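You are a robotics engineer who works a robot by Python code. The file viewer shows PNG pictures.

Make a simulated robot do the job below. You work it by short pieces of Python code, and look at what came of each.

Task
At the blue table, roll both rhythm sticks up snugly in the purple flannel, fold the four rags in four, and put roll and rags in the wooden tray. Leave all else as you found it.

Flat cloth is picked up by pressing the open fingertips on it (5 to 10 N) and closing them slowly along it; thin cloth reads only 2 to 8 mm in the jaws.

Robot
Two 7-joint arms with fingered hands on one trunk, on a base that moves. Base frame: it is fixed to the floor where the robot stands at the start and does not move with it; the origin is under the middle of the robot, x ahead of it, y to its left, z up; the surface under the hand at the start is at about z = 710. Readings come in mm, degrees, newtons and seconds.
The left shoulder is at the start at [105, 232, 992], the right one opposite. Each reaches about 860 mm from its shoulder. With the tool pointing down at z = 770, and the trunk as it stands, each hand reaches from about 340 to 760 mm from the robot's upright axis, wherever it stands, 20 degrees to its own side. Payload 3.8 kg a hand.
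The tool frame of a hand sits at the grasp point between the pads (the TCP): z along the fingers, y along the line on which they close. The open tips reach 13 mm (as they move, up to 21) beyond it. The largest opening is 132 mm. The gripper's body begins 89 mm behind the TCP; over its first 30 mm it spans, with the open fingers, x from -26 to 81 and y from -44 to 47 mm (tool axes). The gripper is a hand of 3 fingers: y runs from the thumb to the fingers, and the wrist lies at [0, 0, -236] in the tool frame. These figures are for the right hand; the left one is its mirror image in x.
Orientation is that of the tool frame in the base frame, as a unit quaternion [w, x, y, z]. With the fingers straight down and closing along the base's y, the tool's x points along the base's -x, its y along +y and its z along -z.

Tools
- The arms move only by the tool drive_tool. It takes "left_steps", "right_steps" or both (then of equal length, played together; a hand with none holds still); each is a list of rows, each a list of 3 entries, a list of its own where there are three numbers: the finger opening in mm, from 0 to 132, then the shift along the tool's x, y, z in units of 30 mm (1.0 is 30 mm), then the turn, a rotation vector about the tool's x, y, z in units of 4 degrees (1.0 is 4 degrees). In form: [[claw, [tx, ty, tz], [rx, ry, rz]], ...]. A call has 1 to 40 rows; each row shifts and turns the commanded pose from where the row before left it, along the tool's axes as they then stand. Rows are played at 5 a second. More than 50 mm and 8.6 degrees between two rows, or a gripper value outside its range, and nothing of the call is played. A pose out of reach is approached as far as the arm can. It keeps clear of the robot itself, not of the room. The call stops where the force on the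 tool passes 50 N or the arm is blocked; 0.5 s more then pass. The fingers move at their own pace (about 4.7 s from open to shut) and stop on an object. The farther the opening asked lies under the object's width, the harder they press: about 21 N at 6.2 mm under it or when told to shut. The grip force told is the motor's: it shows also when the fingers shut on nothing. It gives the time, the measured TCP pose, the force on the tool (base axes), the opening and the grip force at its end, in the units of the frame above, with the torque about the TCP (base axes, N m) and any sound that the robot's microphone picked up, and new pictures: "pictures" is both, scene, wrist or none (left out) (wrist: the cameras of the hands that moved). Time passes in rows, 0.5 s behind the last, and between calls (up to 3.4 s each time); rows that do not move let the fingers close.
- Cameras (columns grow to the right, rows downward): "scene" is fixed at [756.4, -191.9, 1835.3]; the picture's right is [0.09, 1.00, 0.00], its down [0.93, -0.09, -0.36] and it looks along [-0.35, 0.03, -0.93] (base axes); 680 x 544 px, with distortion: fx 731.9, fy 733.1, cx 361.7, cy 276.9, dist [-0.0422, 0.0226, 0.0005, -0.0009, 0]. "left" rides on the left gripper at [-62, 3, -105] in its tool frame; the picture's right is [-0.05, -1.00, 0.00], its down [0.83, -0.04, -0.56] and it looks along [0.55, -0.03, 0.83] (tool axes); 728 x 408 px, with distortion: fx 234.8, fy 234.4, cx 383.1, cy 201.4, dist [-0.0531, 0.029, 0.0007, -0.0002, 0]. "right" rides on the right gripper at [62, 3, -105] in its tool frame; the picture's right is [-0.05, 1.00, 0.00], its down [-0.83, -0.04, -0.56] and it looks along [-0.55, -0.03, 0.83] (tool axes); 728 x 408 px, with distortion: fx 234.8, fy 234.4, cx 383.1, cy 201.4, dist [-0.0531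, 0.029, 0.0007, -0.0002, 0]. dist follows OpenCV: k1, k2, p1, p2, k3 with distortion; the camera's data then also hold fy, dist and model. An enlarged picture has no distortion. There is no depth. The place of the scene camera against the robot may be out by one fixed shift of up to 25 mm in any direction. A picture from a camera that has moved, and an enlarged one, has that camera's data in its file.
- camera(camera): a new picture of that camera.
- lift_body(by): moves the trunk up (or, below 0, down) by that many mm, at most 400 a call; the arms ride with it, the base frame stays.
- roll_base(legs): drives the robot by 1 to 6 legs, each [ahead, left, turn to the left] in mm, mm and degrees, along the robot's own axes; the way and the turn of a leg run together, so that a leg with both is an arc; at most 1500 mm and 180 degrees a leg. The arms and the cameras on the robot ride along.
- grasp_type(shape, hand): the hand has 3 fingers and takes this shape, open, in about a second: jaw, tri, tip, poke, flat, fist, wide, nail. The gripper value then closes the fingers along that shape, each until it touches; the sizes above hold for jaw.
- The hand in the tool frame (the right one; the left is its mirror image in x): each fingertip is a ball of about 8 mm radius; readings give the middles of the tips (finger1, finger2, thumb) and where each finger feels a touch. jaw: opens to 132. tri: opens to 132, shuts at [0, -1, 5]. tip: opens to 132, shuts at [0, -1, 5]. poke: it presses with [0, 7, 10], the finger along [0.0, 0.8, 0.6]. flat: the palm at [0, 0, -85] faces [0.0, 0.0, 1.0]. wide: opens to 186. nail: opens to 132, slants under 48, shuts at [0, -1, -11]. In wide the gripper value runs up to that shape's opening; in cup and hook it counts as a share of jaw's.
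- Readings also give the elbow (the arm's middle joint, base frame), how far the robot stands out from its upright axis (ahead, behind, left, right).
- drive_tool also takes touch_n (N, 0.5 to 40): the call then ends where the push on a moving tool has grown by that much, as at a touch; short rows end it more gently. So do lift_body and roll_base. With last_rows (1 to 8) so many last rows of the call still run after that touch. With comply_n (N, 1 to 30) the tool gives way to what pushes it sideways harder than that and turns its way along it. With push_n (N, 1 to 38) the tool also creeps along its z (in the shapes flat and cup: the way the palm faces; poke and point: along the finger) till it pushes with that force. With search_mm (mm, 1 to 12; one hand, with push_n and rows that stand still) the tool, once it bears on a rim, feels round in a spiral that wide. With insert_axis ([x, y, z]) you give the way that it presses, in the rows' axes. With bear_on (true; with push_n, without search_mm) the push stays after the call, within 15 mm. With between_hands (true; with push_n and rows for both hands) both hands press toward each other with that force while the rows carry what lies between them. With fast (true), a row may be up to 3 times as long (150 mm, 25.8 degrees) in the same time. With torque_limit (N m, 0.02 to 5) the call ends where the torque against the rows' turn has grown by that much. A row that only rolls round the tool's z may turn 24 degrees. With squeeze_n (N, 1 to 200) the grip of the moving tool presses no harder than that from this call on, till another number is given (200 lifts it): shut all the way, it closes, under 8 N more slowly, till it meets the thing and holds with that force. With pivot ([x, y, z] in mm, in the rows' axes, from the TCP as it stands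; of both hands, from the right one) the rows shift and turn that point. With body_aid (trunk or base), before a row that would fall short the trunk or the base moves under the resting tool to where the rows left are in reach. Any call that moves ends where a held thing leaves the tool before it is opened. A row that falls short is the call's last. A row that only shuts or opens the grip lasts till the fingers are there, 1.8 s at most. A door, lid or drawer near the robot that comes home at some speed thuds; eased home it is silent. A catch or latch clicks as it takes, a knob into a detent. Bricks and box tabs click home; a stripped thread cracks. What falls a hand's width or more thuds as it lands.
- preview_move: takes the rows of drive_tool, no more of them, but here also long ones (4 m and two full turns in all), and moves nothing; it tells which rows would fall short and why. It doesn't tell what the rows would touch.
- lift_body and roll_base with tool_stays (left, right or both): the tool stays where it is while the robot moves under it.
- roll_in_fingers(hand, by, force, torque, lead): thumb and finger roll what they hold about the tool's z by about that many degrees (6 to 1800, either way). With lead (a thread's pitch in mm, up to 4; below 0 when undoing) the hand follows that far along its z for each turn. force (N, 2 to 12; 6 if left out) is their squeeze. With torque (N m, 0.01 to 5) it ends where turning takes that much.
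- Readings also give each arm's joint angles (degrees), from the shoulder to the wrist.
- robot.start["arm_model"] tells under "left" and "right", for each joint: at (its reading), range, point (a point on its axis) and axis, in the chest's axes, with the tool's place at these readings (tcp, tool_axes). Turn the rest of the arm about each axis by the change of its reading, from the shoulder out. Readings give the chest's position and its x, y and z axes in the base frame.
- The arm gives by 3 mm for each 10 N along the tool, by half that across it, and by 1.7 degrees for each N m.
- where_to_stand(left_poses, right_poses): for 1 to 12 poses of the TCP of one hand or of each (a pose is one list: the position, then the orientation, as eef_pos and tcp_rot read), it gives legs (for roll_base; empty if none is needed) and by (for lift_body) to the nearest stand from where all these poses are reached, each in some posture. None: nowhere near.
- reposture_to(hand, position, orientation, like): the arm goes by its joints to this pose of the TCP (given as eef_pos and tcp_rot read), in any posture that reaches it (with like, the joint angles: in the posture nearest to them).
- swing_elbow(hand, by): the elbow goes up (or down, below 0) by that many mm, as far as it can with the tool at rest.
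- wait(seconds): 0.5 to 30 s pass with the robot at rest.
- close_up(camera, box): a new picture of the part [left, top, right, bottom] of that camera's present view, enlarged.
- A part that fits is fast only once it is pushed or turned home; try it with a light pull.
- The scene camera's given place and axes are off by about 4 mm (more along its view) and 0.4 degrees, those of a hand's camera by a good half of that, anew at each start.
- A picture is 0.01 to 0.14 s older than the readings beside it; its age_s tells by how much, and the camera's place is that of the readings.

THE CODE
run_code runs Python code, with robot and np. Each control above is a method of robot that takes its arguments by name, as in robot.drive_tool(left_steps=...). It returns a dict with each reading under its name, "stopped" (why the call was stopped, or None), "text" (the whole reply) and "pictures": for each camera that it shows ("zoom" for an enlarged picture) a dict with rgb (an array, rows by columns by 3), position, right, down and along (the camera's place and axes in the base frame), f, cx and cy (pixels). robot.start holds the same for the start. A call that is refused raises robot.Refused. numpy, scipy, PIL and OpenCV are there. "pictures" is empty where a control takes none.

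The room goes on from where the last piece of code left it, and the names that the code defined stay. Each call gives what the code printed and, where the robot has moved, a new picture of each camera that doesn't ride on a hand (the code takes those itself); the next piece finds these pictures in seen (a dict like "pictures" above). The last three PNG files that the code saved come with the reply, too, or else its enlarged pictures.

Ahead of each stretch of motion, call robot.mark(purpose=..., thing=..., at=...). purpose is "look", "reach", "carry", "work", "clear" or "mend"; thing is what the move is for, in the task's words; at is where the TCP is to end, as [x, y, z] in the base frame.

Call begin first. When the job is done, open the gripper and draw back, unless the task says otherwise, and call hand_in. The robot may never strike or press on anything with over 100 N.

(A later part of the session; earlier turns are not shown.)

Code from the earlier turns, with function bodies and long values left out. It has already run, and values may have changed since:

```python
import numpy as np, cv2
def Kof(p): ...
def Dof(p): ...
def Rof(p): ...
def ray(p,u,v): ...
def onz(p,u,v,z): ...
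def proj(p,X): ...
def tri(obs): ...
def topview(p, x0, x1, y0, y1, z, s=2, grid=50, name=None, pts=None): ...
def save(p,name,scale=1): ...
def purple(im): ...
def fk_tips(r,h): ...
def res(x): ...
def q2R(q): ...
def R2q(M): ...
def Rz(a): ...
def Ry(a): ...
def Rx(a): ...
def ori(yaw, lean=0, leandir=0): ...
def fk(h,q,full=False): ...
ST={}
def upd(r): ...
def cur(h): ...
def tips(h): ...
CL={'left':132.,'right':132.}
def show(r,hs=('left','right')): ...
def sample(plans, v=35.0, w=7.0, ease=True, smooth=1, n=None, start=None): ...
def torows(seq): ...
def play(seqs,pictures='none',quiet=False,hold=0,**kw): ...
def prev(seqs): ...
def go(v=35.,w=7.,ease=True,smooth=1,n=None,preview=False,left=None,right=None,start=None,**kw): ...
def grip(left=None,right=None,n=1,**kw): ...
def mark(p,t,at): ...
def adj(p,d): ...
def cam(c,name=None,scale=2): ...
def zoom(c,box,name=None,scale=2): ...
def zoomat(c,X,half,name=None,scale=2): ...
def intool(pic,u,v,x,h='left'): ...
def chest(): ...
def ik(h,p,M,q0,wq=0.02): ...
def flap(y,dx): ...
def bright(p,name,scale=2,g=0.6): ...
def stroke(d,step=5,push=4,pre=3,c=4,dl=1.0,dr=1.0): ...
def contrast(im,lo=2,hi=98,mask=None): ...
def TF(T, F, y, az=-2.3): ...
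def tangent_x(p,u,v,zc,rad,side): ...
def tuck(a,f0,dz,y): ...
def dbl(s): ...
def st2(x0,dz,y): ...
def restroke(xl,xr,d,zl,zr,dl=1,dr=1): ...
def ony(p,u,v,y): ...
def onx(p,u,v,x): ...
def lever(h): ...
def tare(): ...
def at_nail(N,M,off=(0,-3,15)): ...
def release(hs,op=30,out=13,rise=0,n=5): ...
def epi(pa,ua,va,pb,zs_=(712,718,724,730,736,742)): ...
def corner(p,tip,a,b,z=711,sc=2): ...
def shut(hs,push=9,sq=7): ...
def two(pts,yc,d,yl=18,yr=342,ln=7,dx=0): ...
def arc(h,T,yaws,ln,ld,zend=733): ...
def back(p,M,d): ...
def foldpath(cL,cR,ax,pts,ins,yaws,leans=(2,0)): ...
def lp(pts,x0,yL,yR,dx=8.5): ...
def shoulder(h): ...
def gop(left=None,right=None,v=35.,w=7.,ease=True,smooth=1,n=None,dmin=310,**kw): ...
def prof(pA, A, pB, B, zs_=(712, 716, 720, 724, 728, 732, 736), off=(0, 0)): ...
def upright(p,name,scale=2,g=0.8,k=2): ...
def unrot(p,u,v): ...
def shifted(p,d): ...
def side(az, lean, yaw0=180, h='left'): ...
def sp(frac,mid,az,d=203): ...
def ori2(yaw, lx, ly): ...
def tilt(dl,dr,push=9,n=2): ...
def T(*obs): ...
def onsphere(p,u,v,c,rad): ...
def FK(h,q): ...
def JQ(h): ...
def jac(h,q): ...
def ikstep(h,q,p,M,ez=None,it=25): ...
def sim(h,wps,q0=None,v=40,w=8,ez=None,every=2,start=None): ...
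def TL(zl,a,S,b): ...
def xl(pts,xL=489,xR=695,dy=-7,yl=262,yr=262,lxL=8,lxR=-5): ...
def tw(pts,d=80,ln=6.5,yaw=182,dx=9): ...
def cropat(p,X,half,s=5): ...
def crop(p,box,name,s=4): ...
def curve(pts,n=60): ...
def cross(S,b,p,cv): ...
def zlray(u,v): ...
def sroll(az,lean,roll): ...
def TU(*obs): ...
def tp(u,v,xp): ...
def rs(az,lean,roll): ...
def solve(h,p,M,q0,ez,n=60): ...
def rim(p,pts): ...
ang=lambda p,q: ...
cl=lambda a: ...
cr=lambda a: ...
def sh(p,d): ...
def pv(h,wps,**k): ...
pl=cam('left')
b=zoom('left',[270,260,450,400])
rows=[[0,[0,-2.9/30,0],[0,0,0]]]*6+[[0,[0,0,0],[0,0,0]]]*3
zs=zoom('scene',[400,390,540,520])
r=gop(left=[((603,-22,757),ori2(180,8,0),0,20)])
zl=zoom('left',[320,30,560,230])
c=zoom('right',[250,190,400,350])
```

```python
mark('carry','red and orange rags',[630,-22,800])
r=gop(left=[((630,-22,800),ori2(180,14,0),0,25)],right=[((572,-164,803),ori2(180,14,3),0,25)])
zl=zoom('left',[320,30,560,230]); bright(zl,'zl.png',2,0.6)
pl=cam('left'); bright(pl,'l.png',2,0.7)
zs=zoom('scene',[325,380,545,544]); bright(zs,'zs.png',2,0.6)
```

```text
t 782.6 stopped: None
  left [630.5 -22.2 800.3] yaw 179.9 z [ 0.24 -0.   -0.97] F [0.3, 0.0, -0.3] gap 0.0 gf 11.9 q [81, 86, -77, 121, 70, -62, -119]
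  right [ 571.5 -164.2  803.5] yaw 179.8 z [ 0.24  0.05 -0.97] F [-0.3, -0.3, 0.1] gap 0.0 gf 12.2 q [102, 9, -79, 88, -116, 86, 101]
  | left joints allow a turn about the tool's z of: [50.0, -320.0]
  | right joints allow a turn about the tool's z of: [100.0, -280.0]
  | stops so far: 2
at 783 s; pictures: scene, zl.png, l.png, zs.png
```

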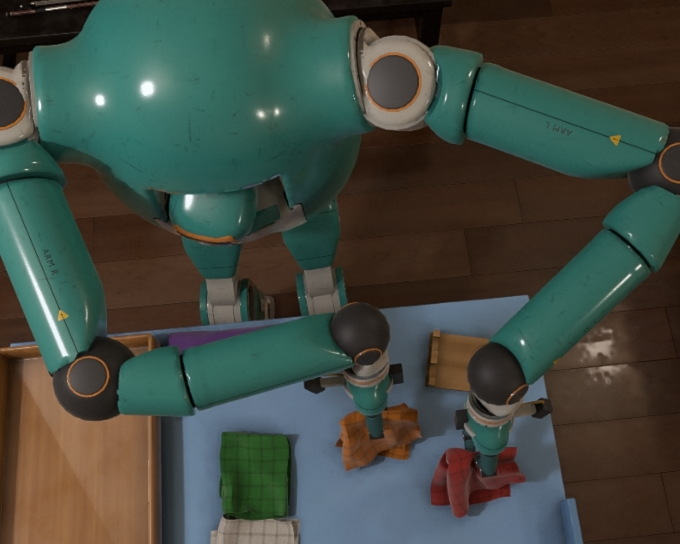

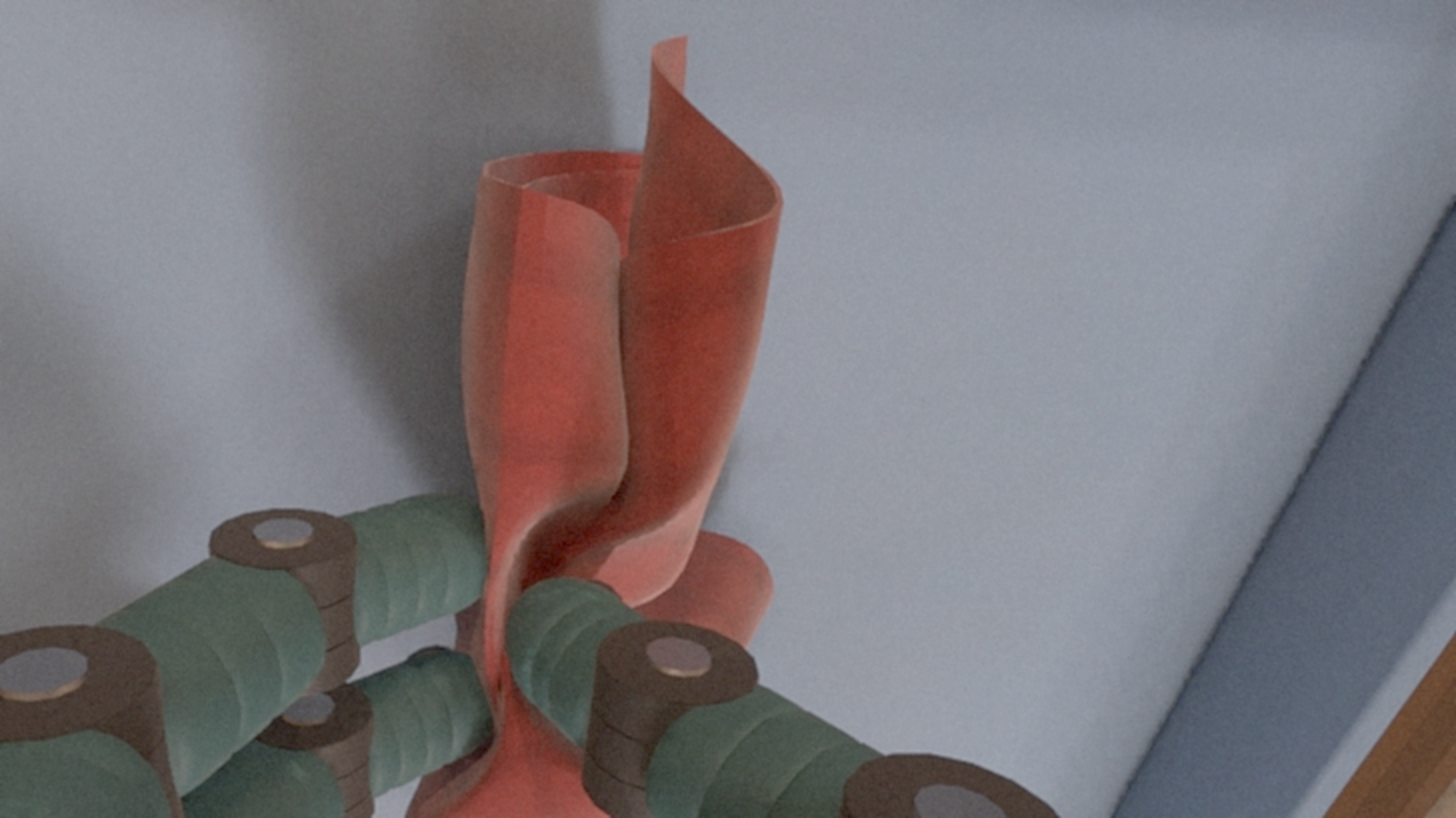

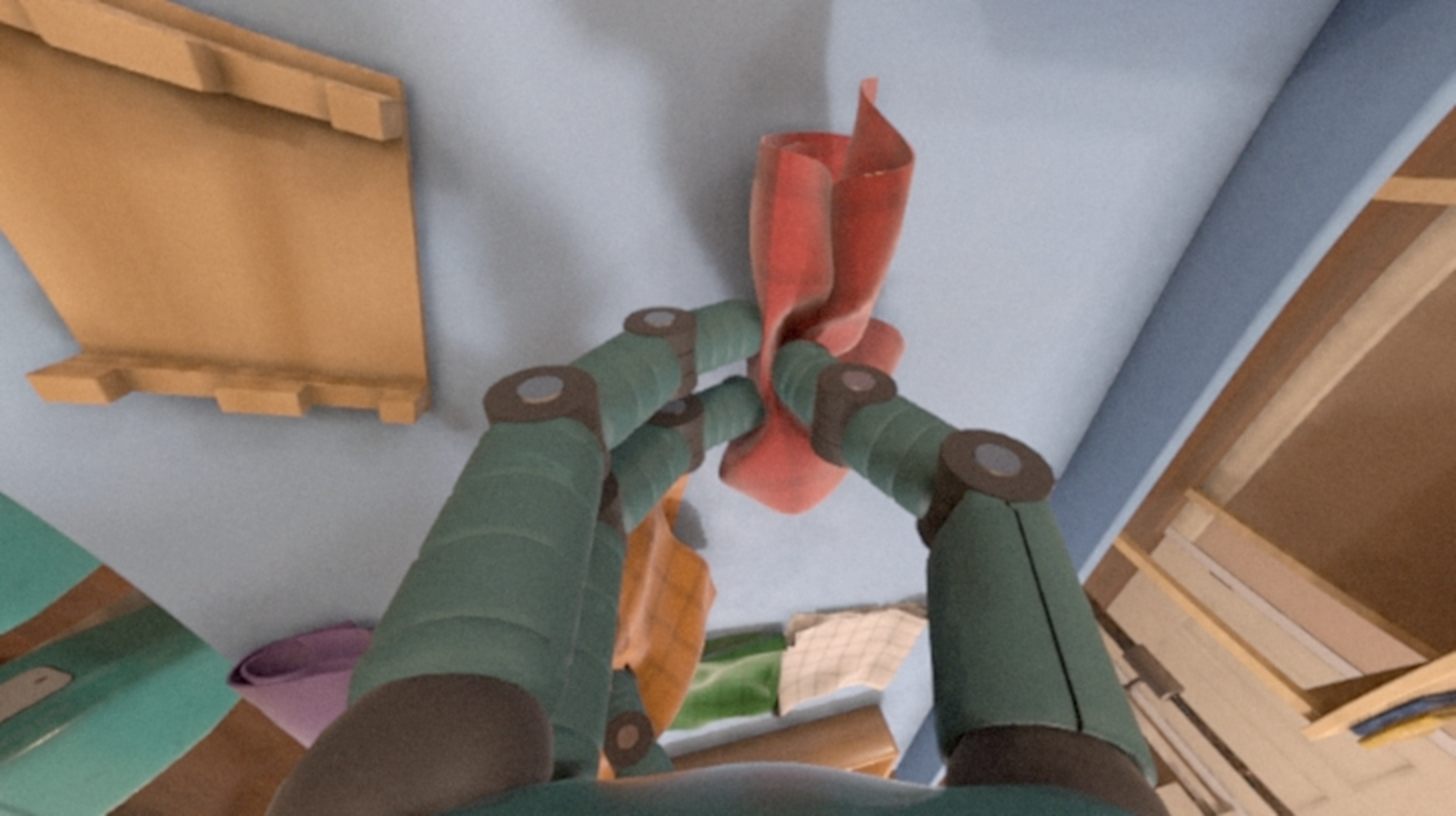

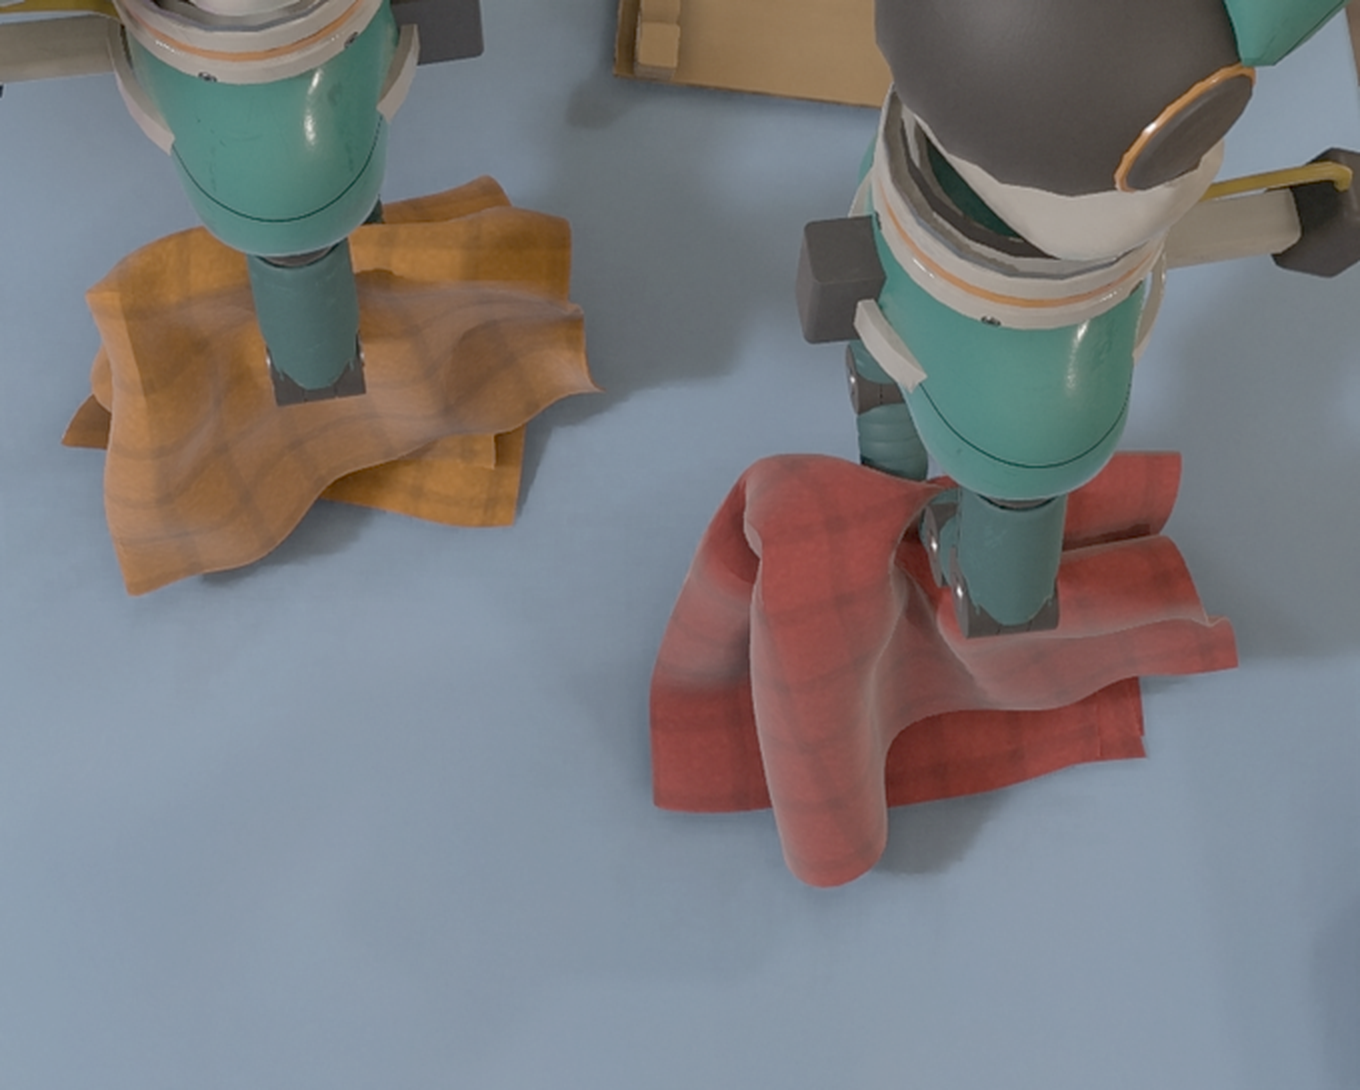

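```python
mark('carry','red and orange rags',[630,-22,860])
r=upd(robot.lift_body(by=60)); show(r,['left','right'])
print(ST['trunk travel left (down, up)'],shoulder('left').round(),shoulder('right').round())
pl=cam('left'); bright(pl,'l.png',2,0.7); pr=cam('right'); bright(pr,'r.png',2,0.7)
zs=zoom('scene',[325,380,545,544]); bright(zs,'zs.png',2,0.6)
```

```text
t 784.6 stopped: None
  left [629.8 -22.2 857.4] yaw 179.9 z [ 0.24 -0.   -0.97] F [0.2, 0.0, 0.0] gap 0.0 gf 11.7 q [60, 75, -63, 111, 69, -69, -127]
  right [ 571.5 -163.6  860.8] yaw 179.6 z [ 0.23  0.05 -0.97] F [-0.1, -0.3, 0.2] gap 0.0 gf 11.6 q [90, 5, -80, 78, -114, 81, 94]
  | stops so far: 2
[-479.0, 3.0] [ 156.  -91. 1188.] [ 157. -572. 1188.]
at 787 s; pictures: scene, l.png, r.png, zs.png
```

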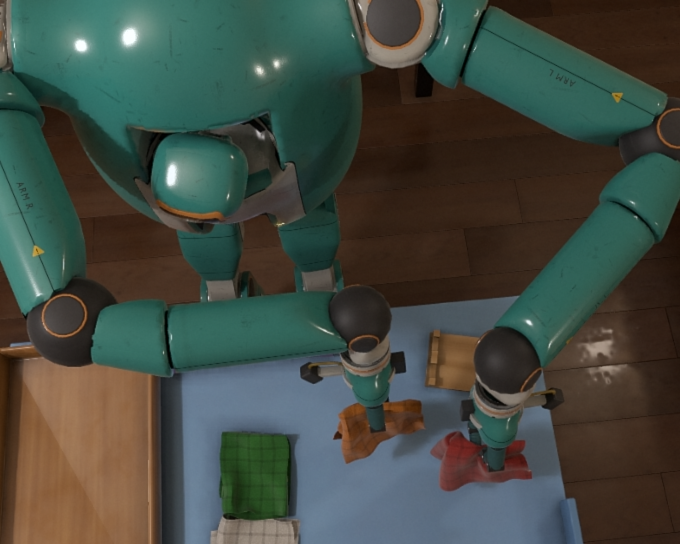

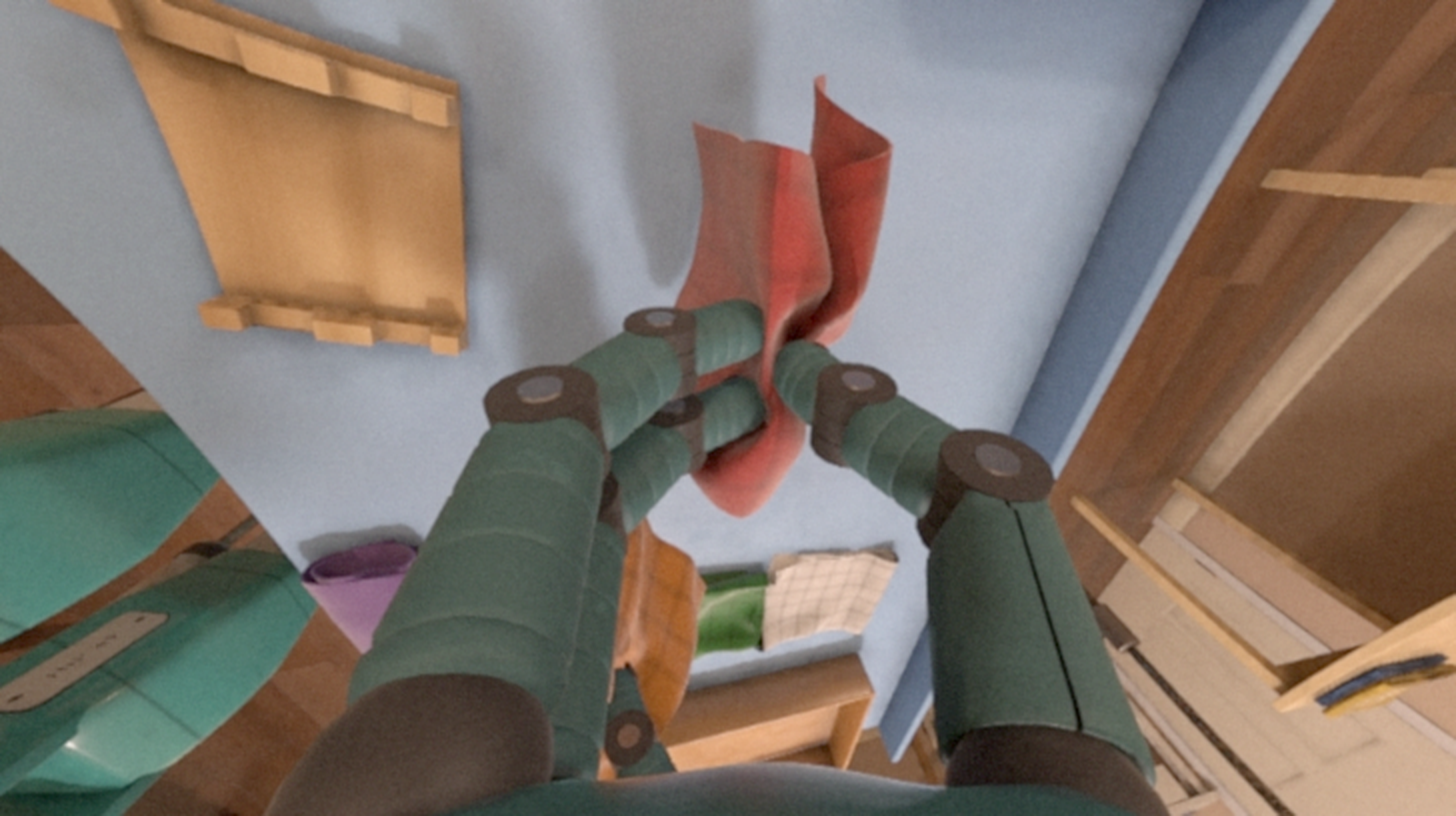

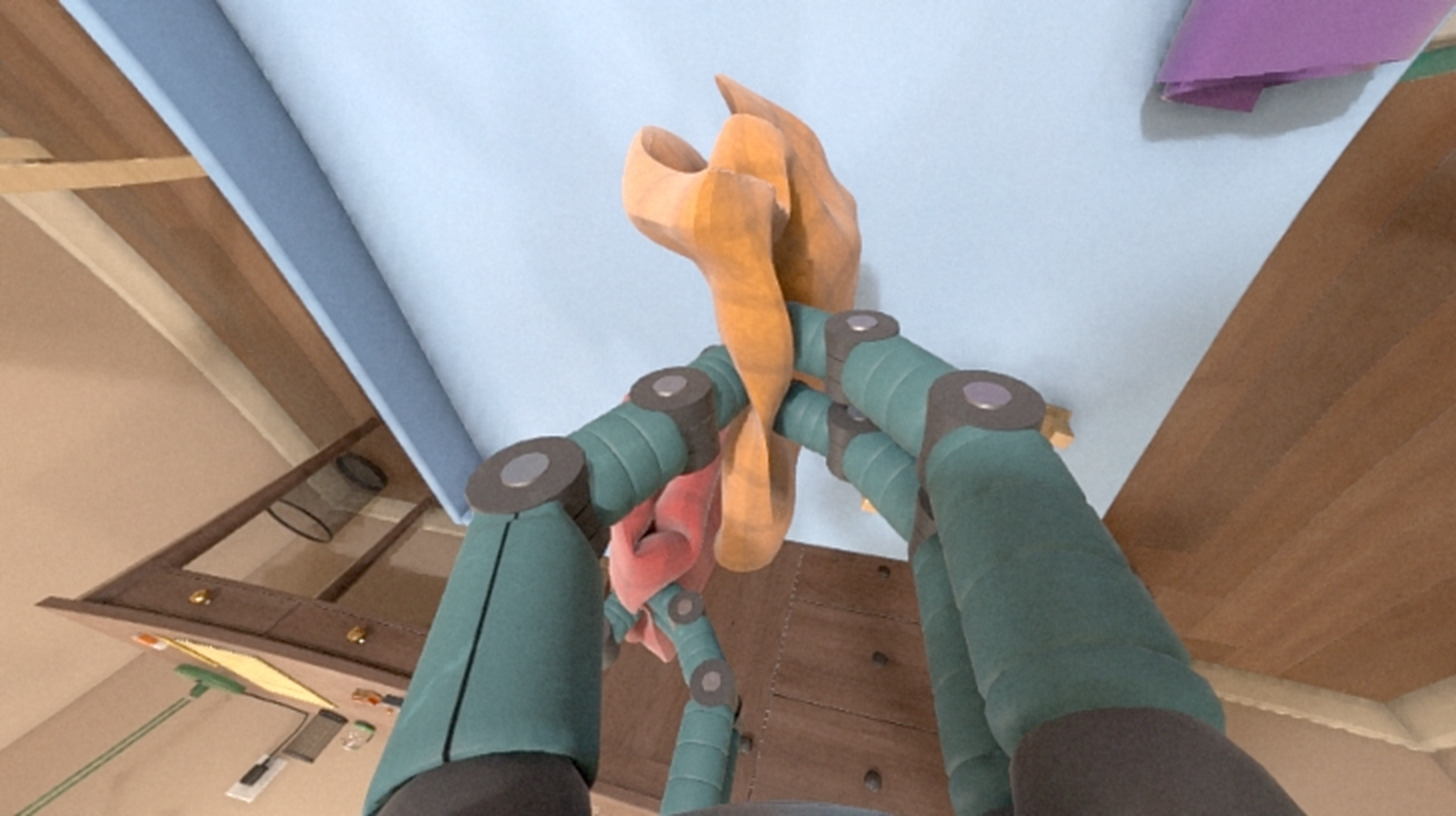

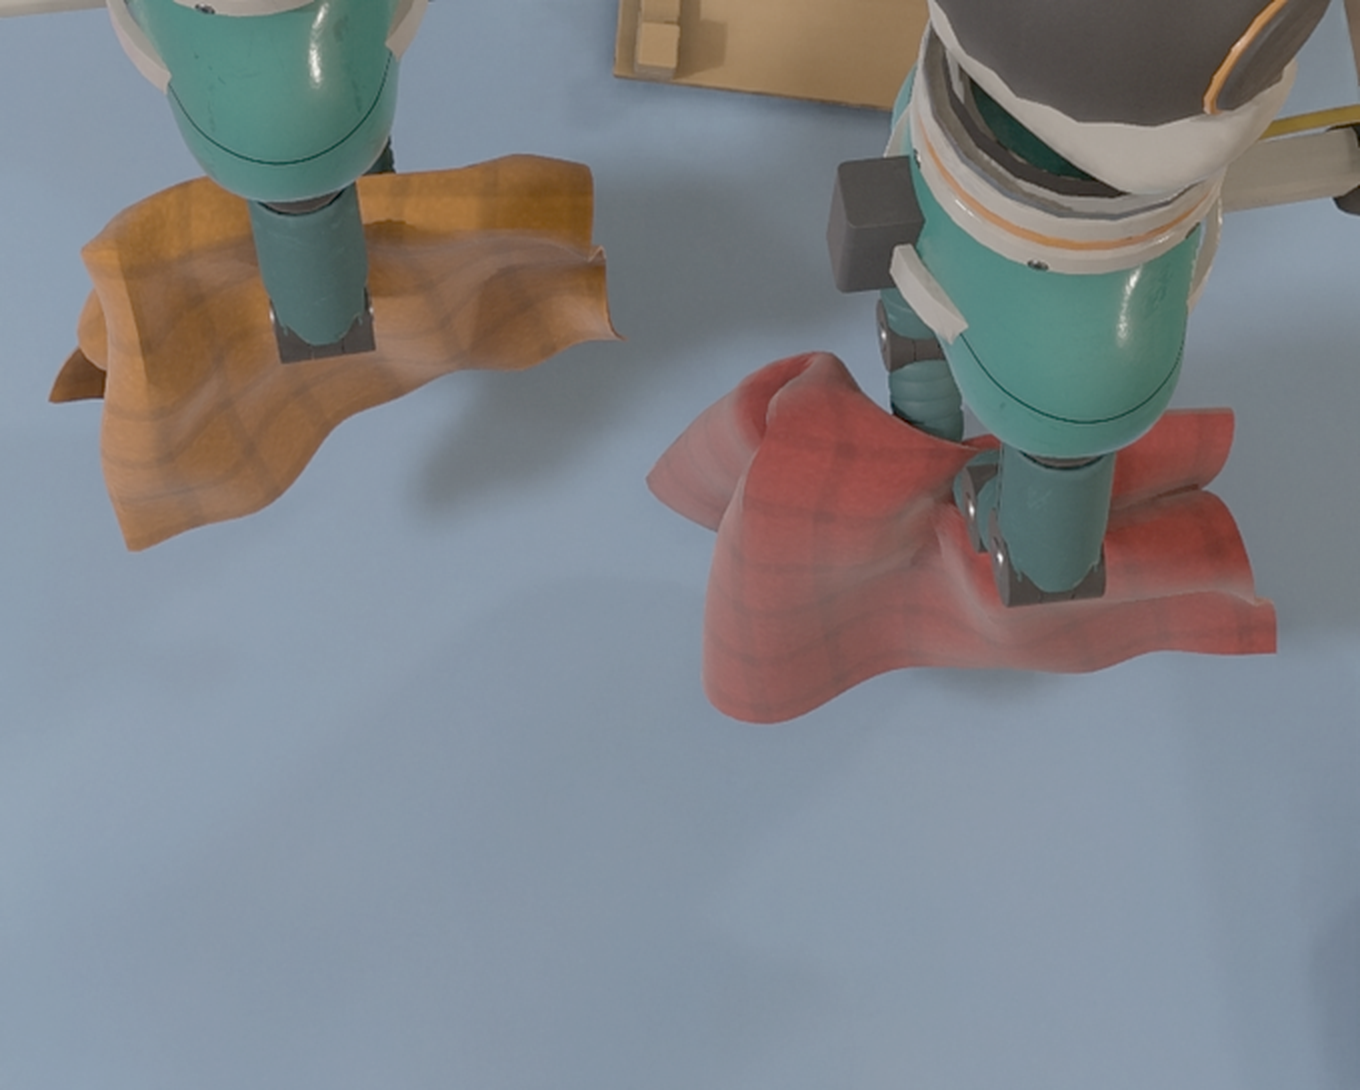

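```python
PL=[((630,-120,888),ori2(180,16,-1),0,45),((620,-420,892),ori2(180,22,-3),0,50),((618,-564,880),ori2(180,25,-3),0,40)]
PR=[((590,-265,890),ori2(180,16,3),0,45),((660,-545,894),ori2(180,22,3),0,50),((680,-672,882),ori2(180,25,3),0,40)]
q=sim('left',PL,every=4); sim('right',PR,every=4)
go(left=PL,right=PR,preview=True)
```

```text
0 [  60   75  -63  111   69  -69 -127] elbow [ 362.  180. 1154.] margin 33 j 4
4 [  70   55  -65  115   62  -82 -106] elbow [ 443.  102. 1127.] margin 28 j 4
8 [ 80  24 -70  99  53 -90 -91] elbow [ 504.  -70. 1105.] margin 25 j 6
12 [ 88  -5 -72  66  49 -85 -92] elbow [ 474. -233. 1112.] margin 18 j 2
13 [ 90 -10 -72  58  49 -83 -94] elbow [ 460. -260. 1116.] margin 13 j 2
0 [  90    5  -79   78 -114   81   94] elbow [ 496. -471. 1130.] margin 27 j 2
4 [  87   31  -79  105 -116   81   94] elbow [ 512. -618. 1154.] margin 33 j 6
8 [  80   61  -79  115 -117   70   78] elbow [ 445. -773. 1179.] margin 28 j 4
12 [  72   79  -79  110 -113   53   57] elbow [ 366. -844. 1201.] margin 34 j 4
13 [  71   81  -79  108 -111   50   53] elbow [ 356. -850. 1203.] margin 36 j 4
preview: every row is in reach
left fingertips at the last pose, as now bent (base frame): [[614.0, -553.0, 872.0], [615.0, -577.0, 873.0], [630.0, -564.0, 881.0]]
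right fingertips at the last pose, as now bent (base frame): [[679.0, -684.0, 877.0], [678.0, -660.0, 878.0], [692.0, -672.0, 886.0]]
at 788 s; pictures: scene
```

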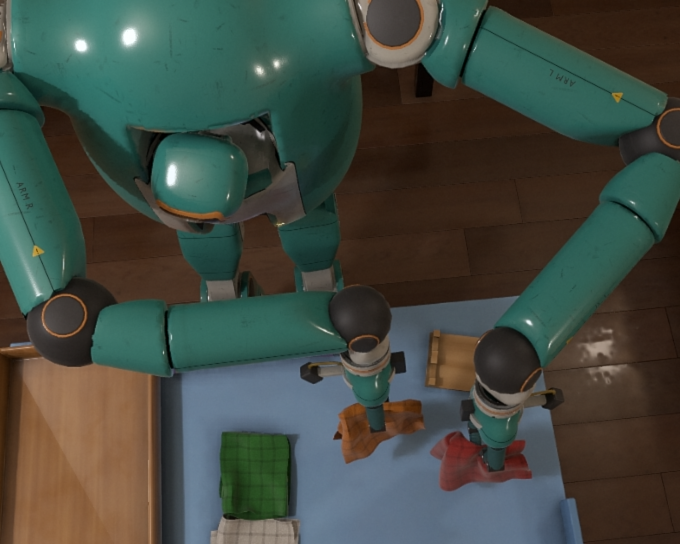

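```python
mark('carry','red and orange rags, to the wooden tray',[618,-564,880])
r=gop(left=PL,right=PR)
pl=cam('left'); bright(pl,'l.png',2,0.7); pr=cam('right'); bright(pr,'r.png',2,0.8)
zs=zoom('scene',[0,330,220,544]); bright(zs,'zs.png',2,0.6)
```

```text
t 791.1 stopped: None
  left [ 618.7 -563.8  880.7] yaw -179.5 z [ 0.42 -0.04 -0.91] F [0.4, -0.1, -0.2] gap 0.0 gf 12.3 q [90, -10, -72, 58, 49, -83, -94]
  right [ 679.3 -672.4  885.1] yaw 179.4 z [ 0.43  0.05 -0.9 ] F [-0.2, -0.1, 0.2] gap 0.0 gf 12.2 q [71, 82, -79, 108, -111, 50, 52]
  | left joints allow a turn about the tool's z of: [80.0, -170.0]
  | right joints allow a turn about the tool's z of: [120.0, -230.0]
  | stops so far: 2
  err right [-0.7 -0.4  3.1] 0.4
at 793 s; pictures: scene, l.png, r.png, zs.png
```

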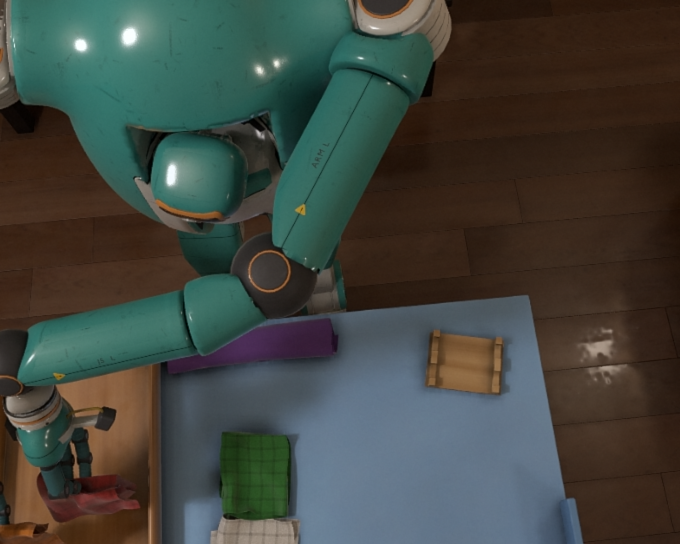

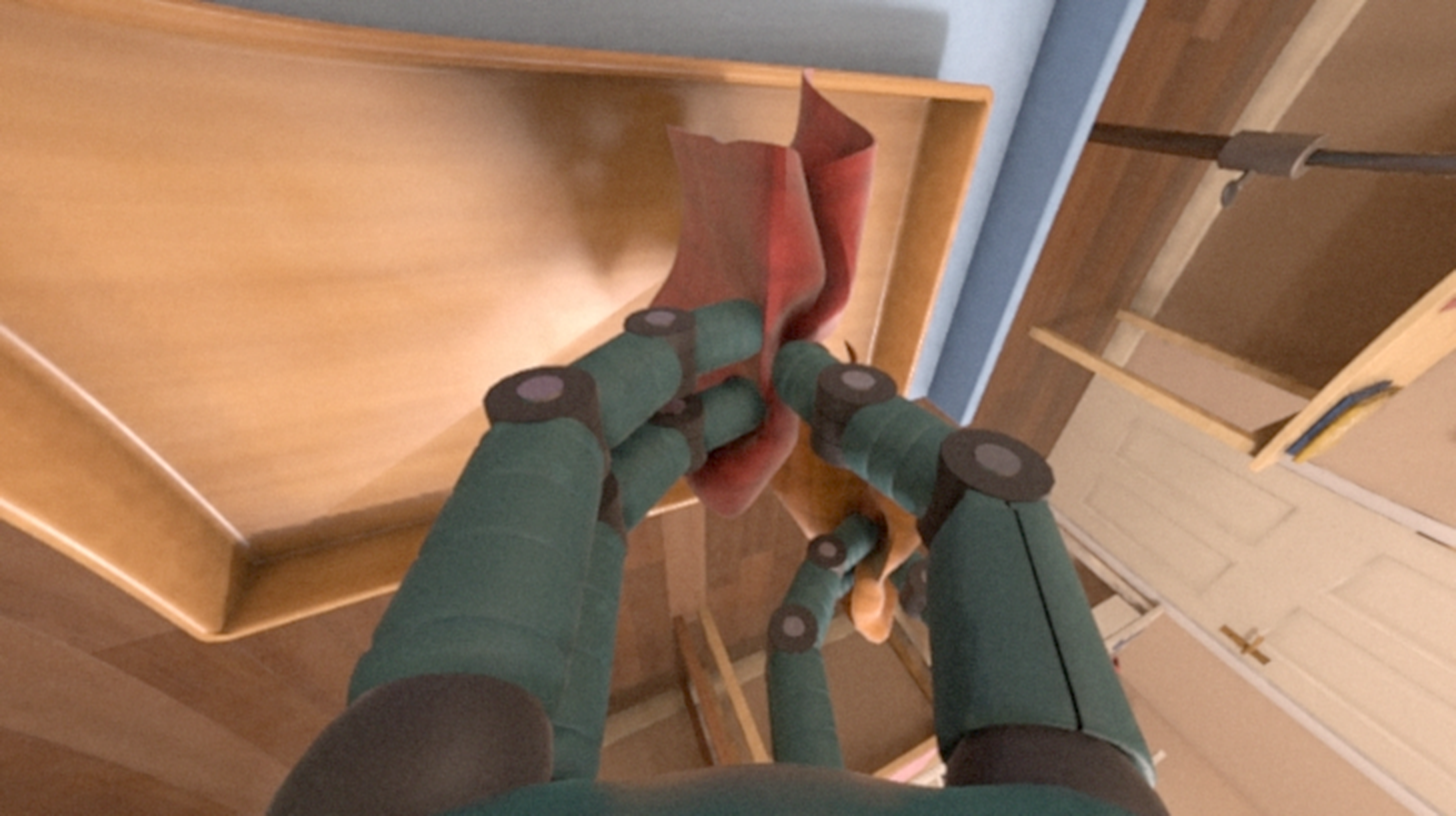

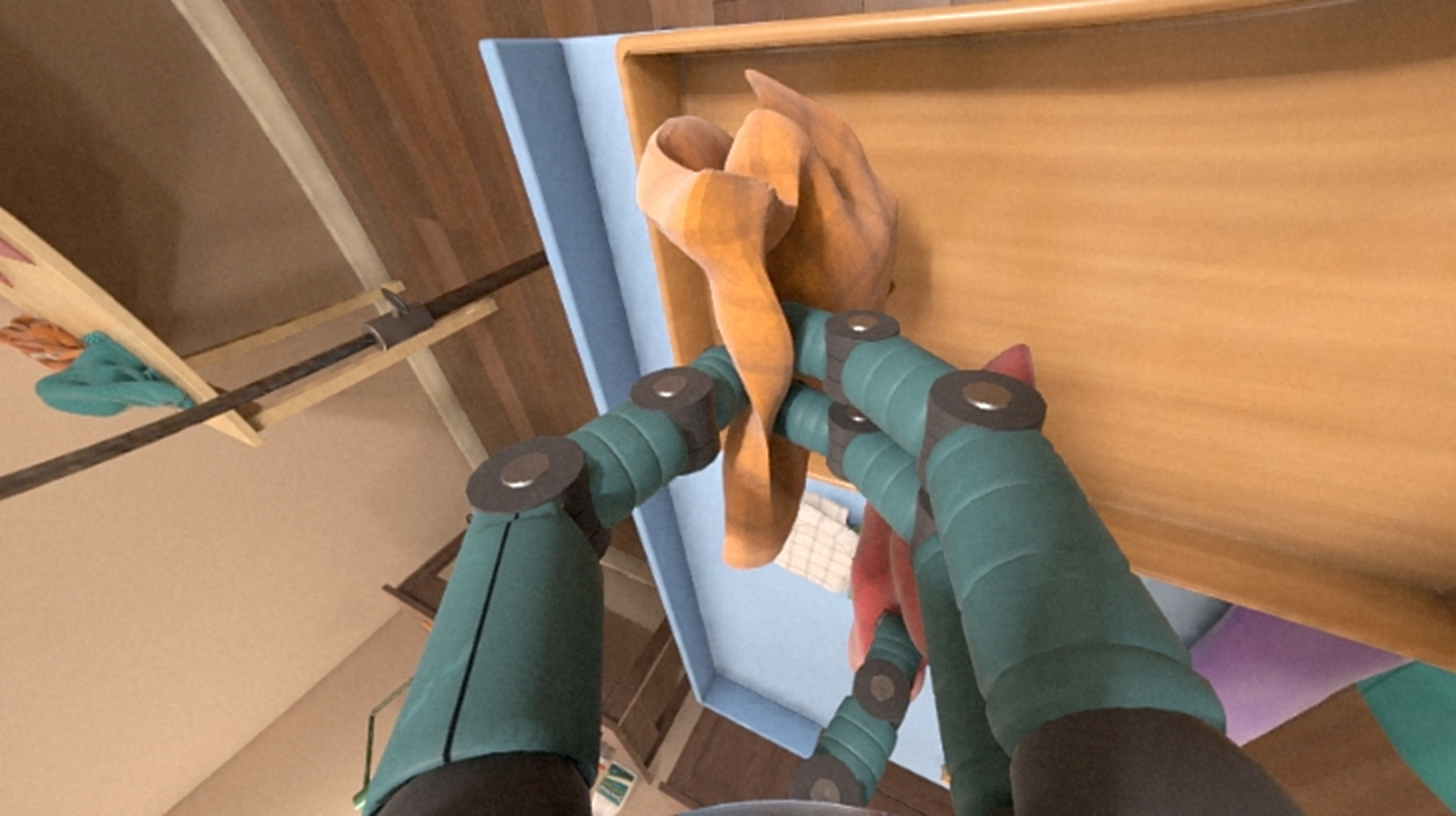

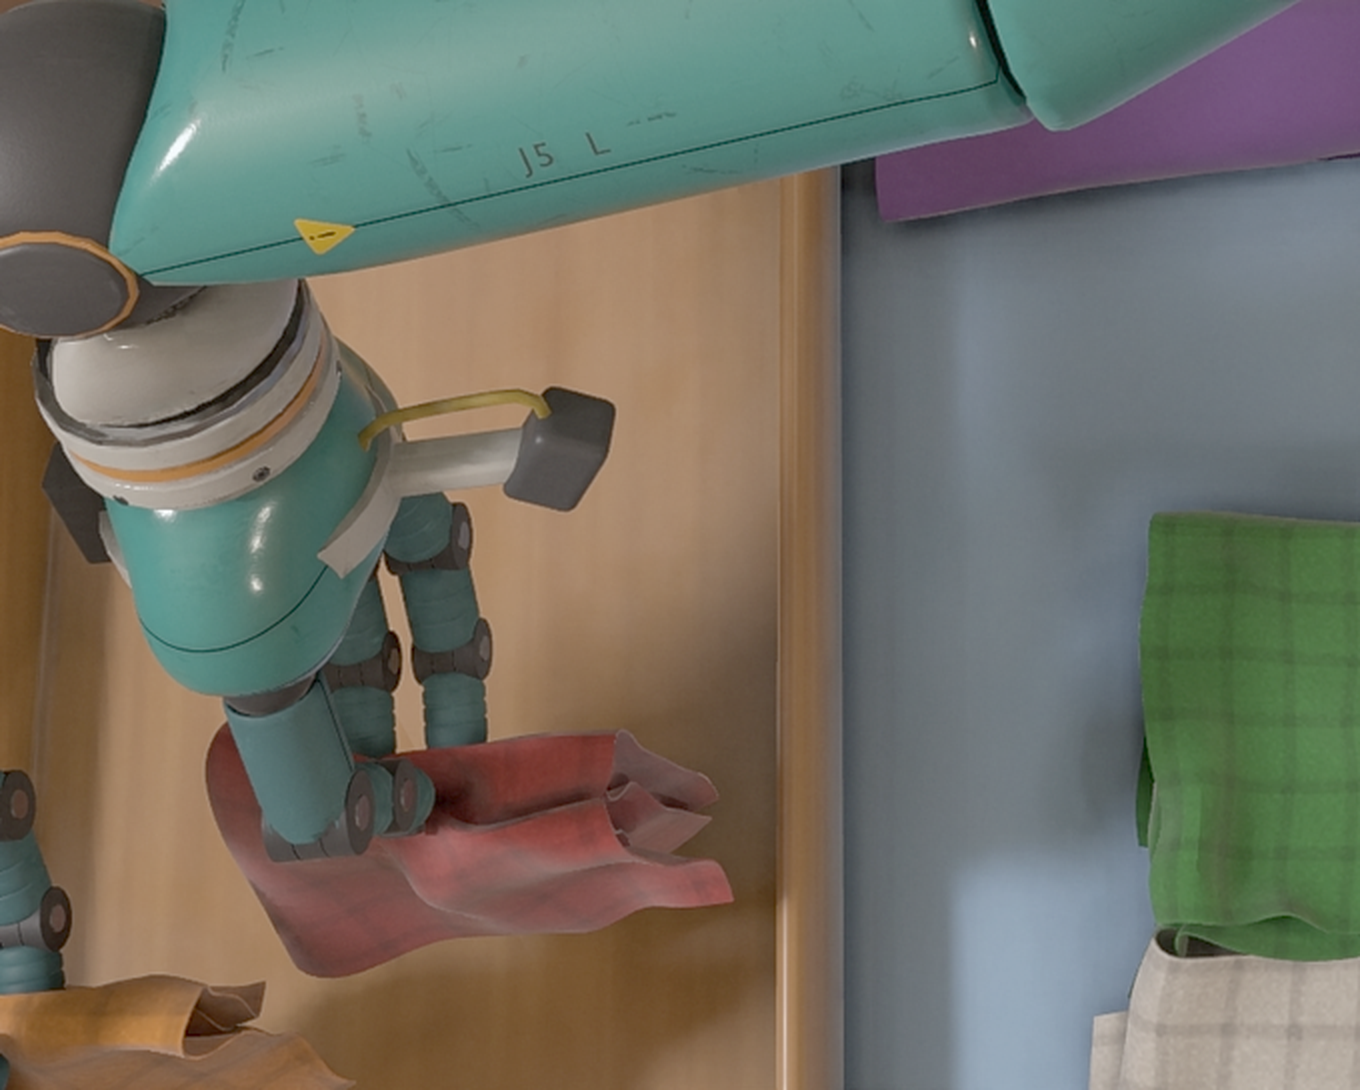

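```python
print('red top corner',T((zs,733,903),(pl,806,70)))
print('red bottom corner',T((zs,718,797),(pl,668,126)))
print('tray L cam: far floor',onz(pl,925/2,98/2,717).round(),onz(pl,872/2,365/2,717).round(),'rim',onz(pl,985/2,98/2,759).round(),onz(pl,600/2,70/2,759).round(),'near right floor',onz(pl,247/2,545/2,717).round(),'near floor',onz(pl,5/2,330/2,717).round())
print('tray R cam: far floor',onz(pr,683/2,100/2,718).round(),'rim',onz(pr,626/2,52/2,760).round(),onz(pr,1000/2,27/2,760).round(),onz(pr,680/2,360/2,760).round(),'left floor',onz(pr,1100/2,505/2,718).round(),onz(pr,1400/2,590/2,718).round())
for z in (775,785,795): 
    a=onz(pr,748/2,70/2,z); print('orange corner',a.round(),np.linalg.norm(a-cur('right')[0]).round(), onz(pr,897/2,205/2,z).round())
for z in (770,780): print('red -y corner',onz(pr,1025/2,345/2,z).round())
```

```text
red top corner (array([ 659. , -493.9,  811.1]), [4.0, 4.0])
red bottom corner (array([ 626. , -514.6,  759.4]), [5.5, 5.5])
tray L cam: far floor [ 794. -506.  717.] [ 798. -692.  717.] rim [ 797. -503.  759.] [ 605. -502.  759.] near right floor [ 395. -724.  717.] near floor [ 396. -596.  717.]
tray R cam: far floor [ 805. -726.  718.] rim [ 804. -748.  760.] [ 645. -745.  760.] [ 807. -581.  760.] left floor [ 539. -506.  718.] [ 410. -500.  718.]
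orange corner [ 734. -738.  775.] 139.0 [ 671. -690.  775.]
orange corner [ 729. -738.  785.] 130.0 [ 669. -692.  785.]
orange corner [ 724. -738.  795.] 120.0 [ 667. -695.  795.]
red -y corner [ 611. -634.  770.]
red -y corner [ 612. -639.  780.]
at 793 s; pictures: none, as the robot has not moved
```

```python
mark('carry','red rag, into the wooden tray',[446,-572,742])
PL=[((618,-572,836),ori2(180,27,-2),0,20),((585,-572,826),ori2(180,27,-2),0,16),((545,-572,812),ori2(180,24,-2),0,20)]
PL2=[((500,-572,788),ori2(180,18,-2),0,22),((465,-572,760),ori2(180,11,-1),0,18),((446,-572,742),ori2(180,4,0),0,12)]
go(left=PL+PL2,preview=True)
r=gop(left=PL)
pl=cam('left'); bright(pl,'l.png',2,0.7); pr=cam('right'); bright(pr,'r.png',2,0.8)
zs=zoom('scene',[0,380,190,544]); bright(zs,'zs.png',2,0.6)
```

```text
preview: every row is in reach
left fingertips at the last pose, as now bent (base frame): [[439.0, -561.0, 735.0], [440.0, -585.0, 735.0], [457.0, -573.0, 737.0]]
t 794.9 stopped: None
  left [ 545.6 -572.4  812. ] yaw -179.6 z [ 0.41 -0.03 -0.91] F [0.2, 0.0, -0.2] gap 0.0 gf 11.7 q [82, -15, -79, 62, 44, -84, -84]
  | left joints allow a turn about the tool's z of: [100.0, -110.0]
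  | stops so far: 2
at 795 s; pictures: scene, l.png, r.png, zs.png
```

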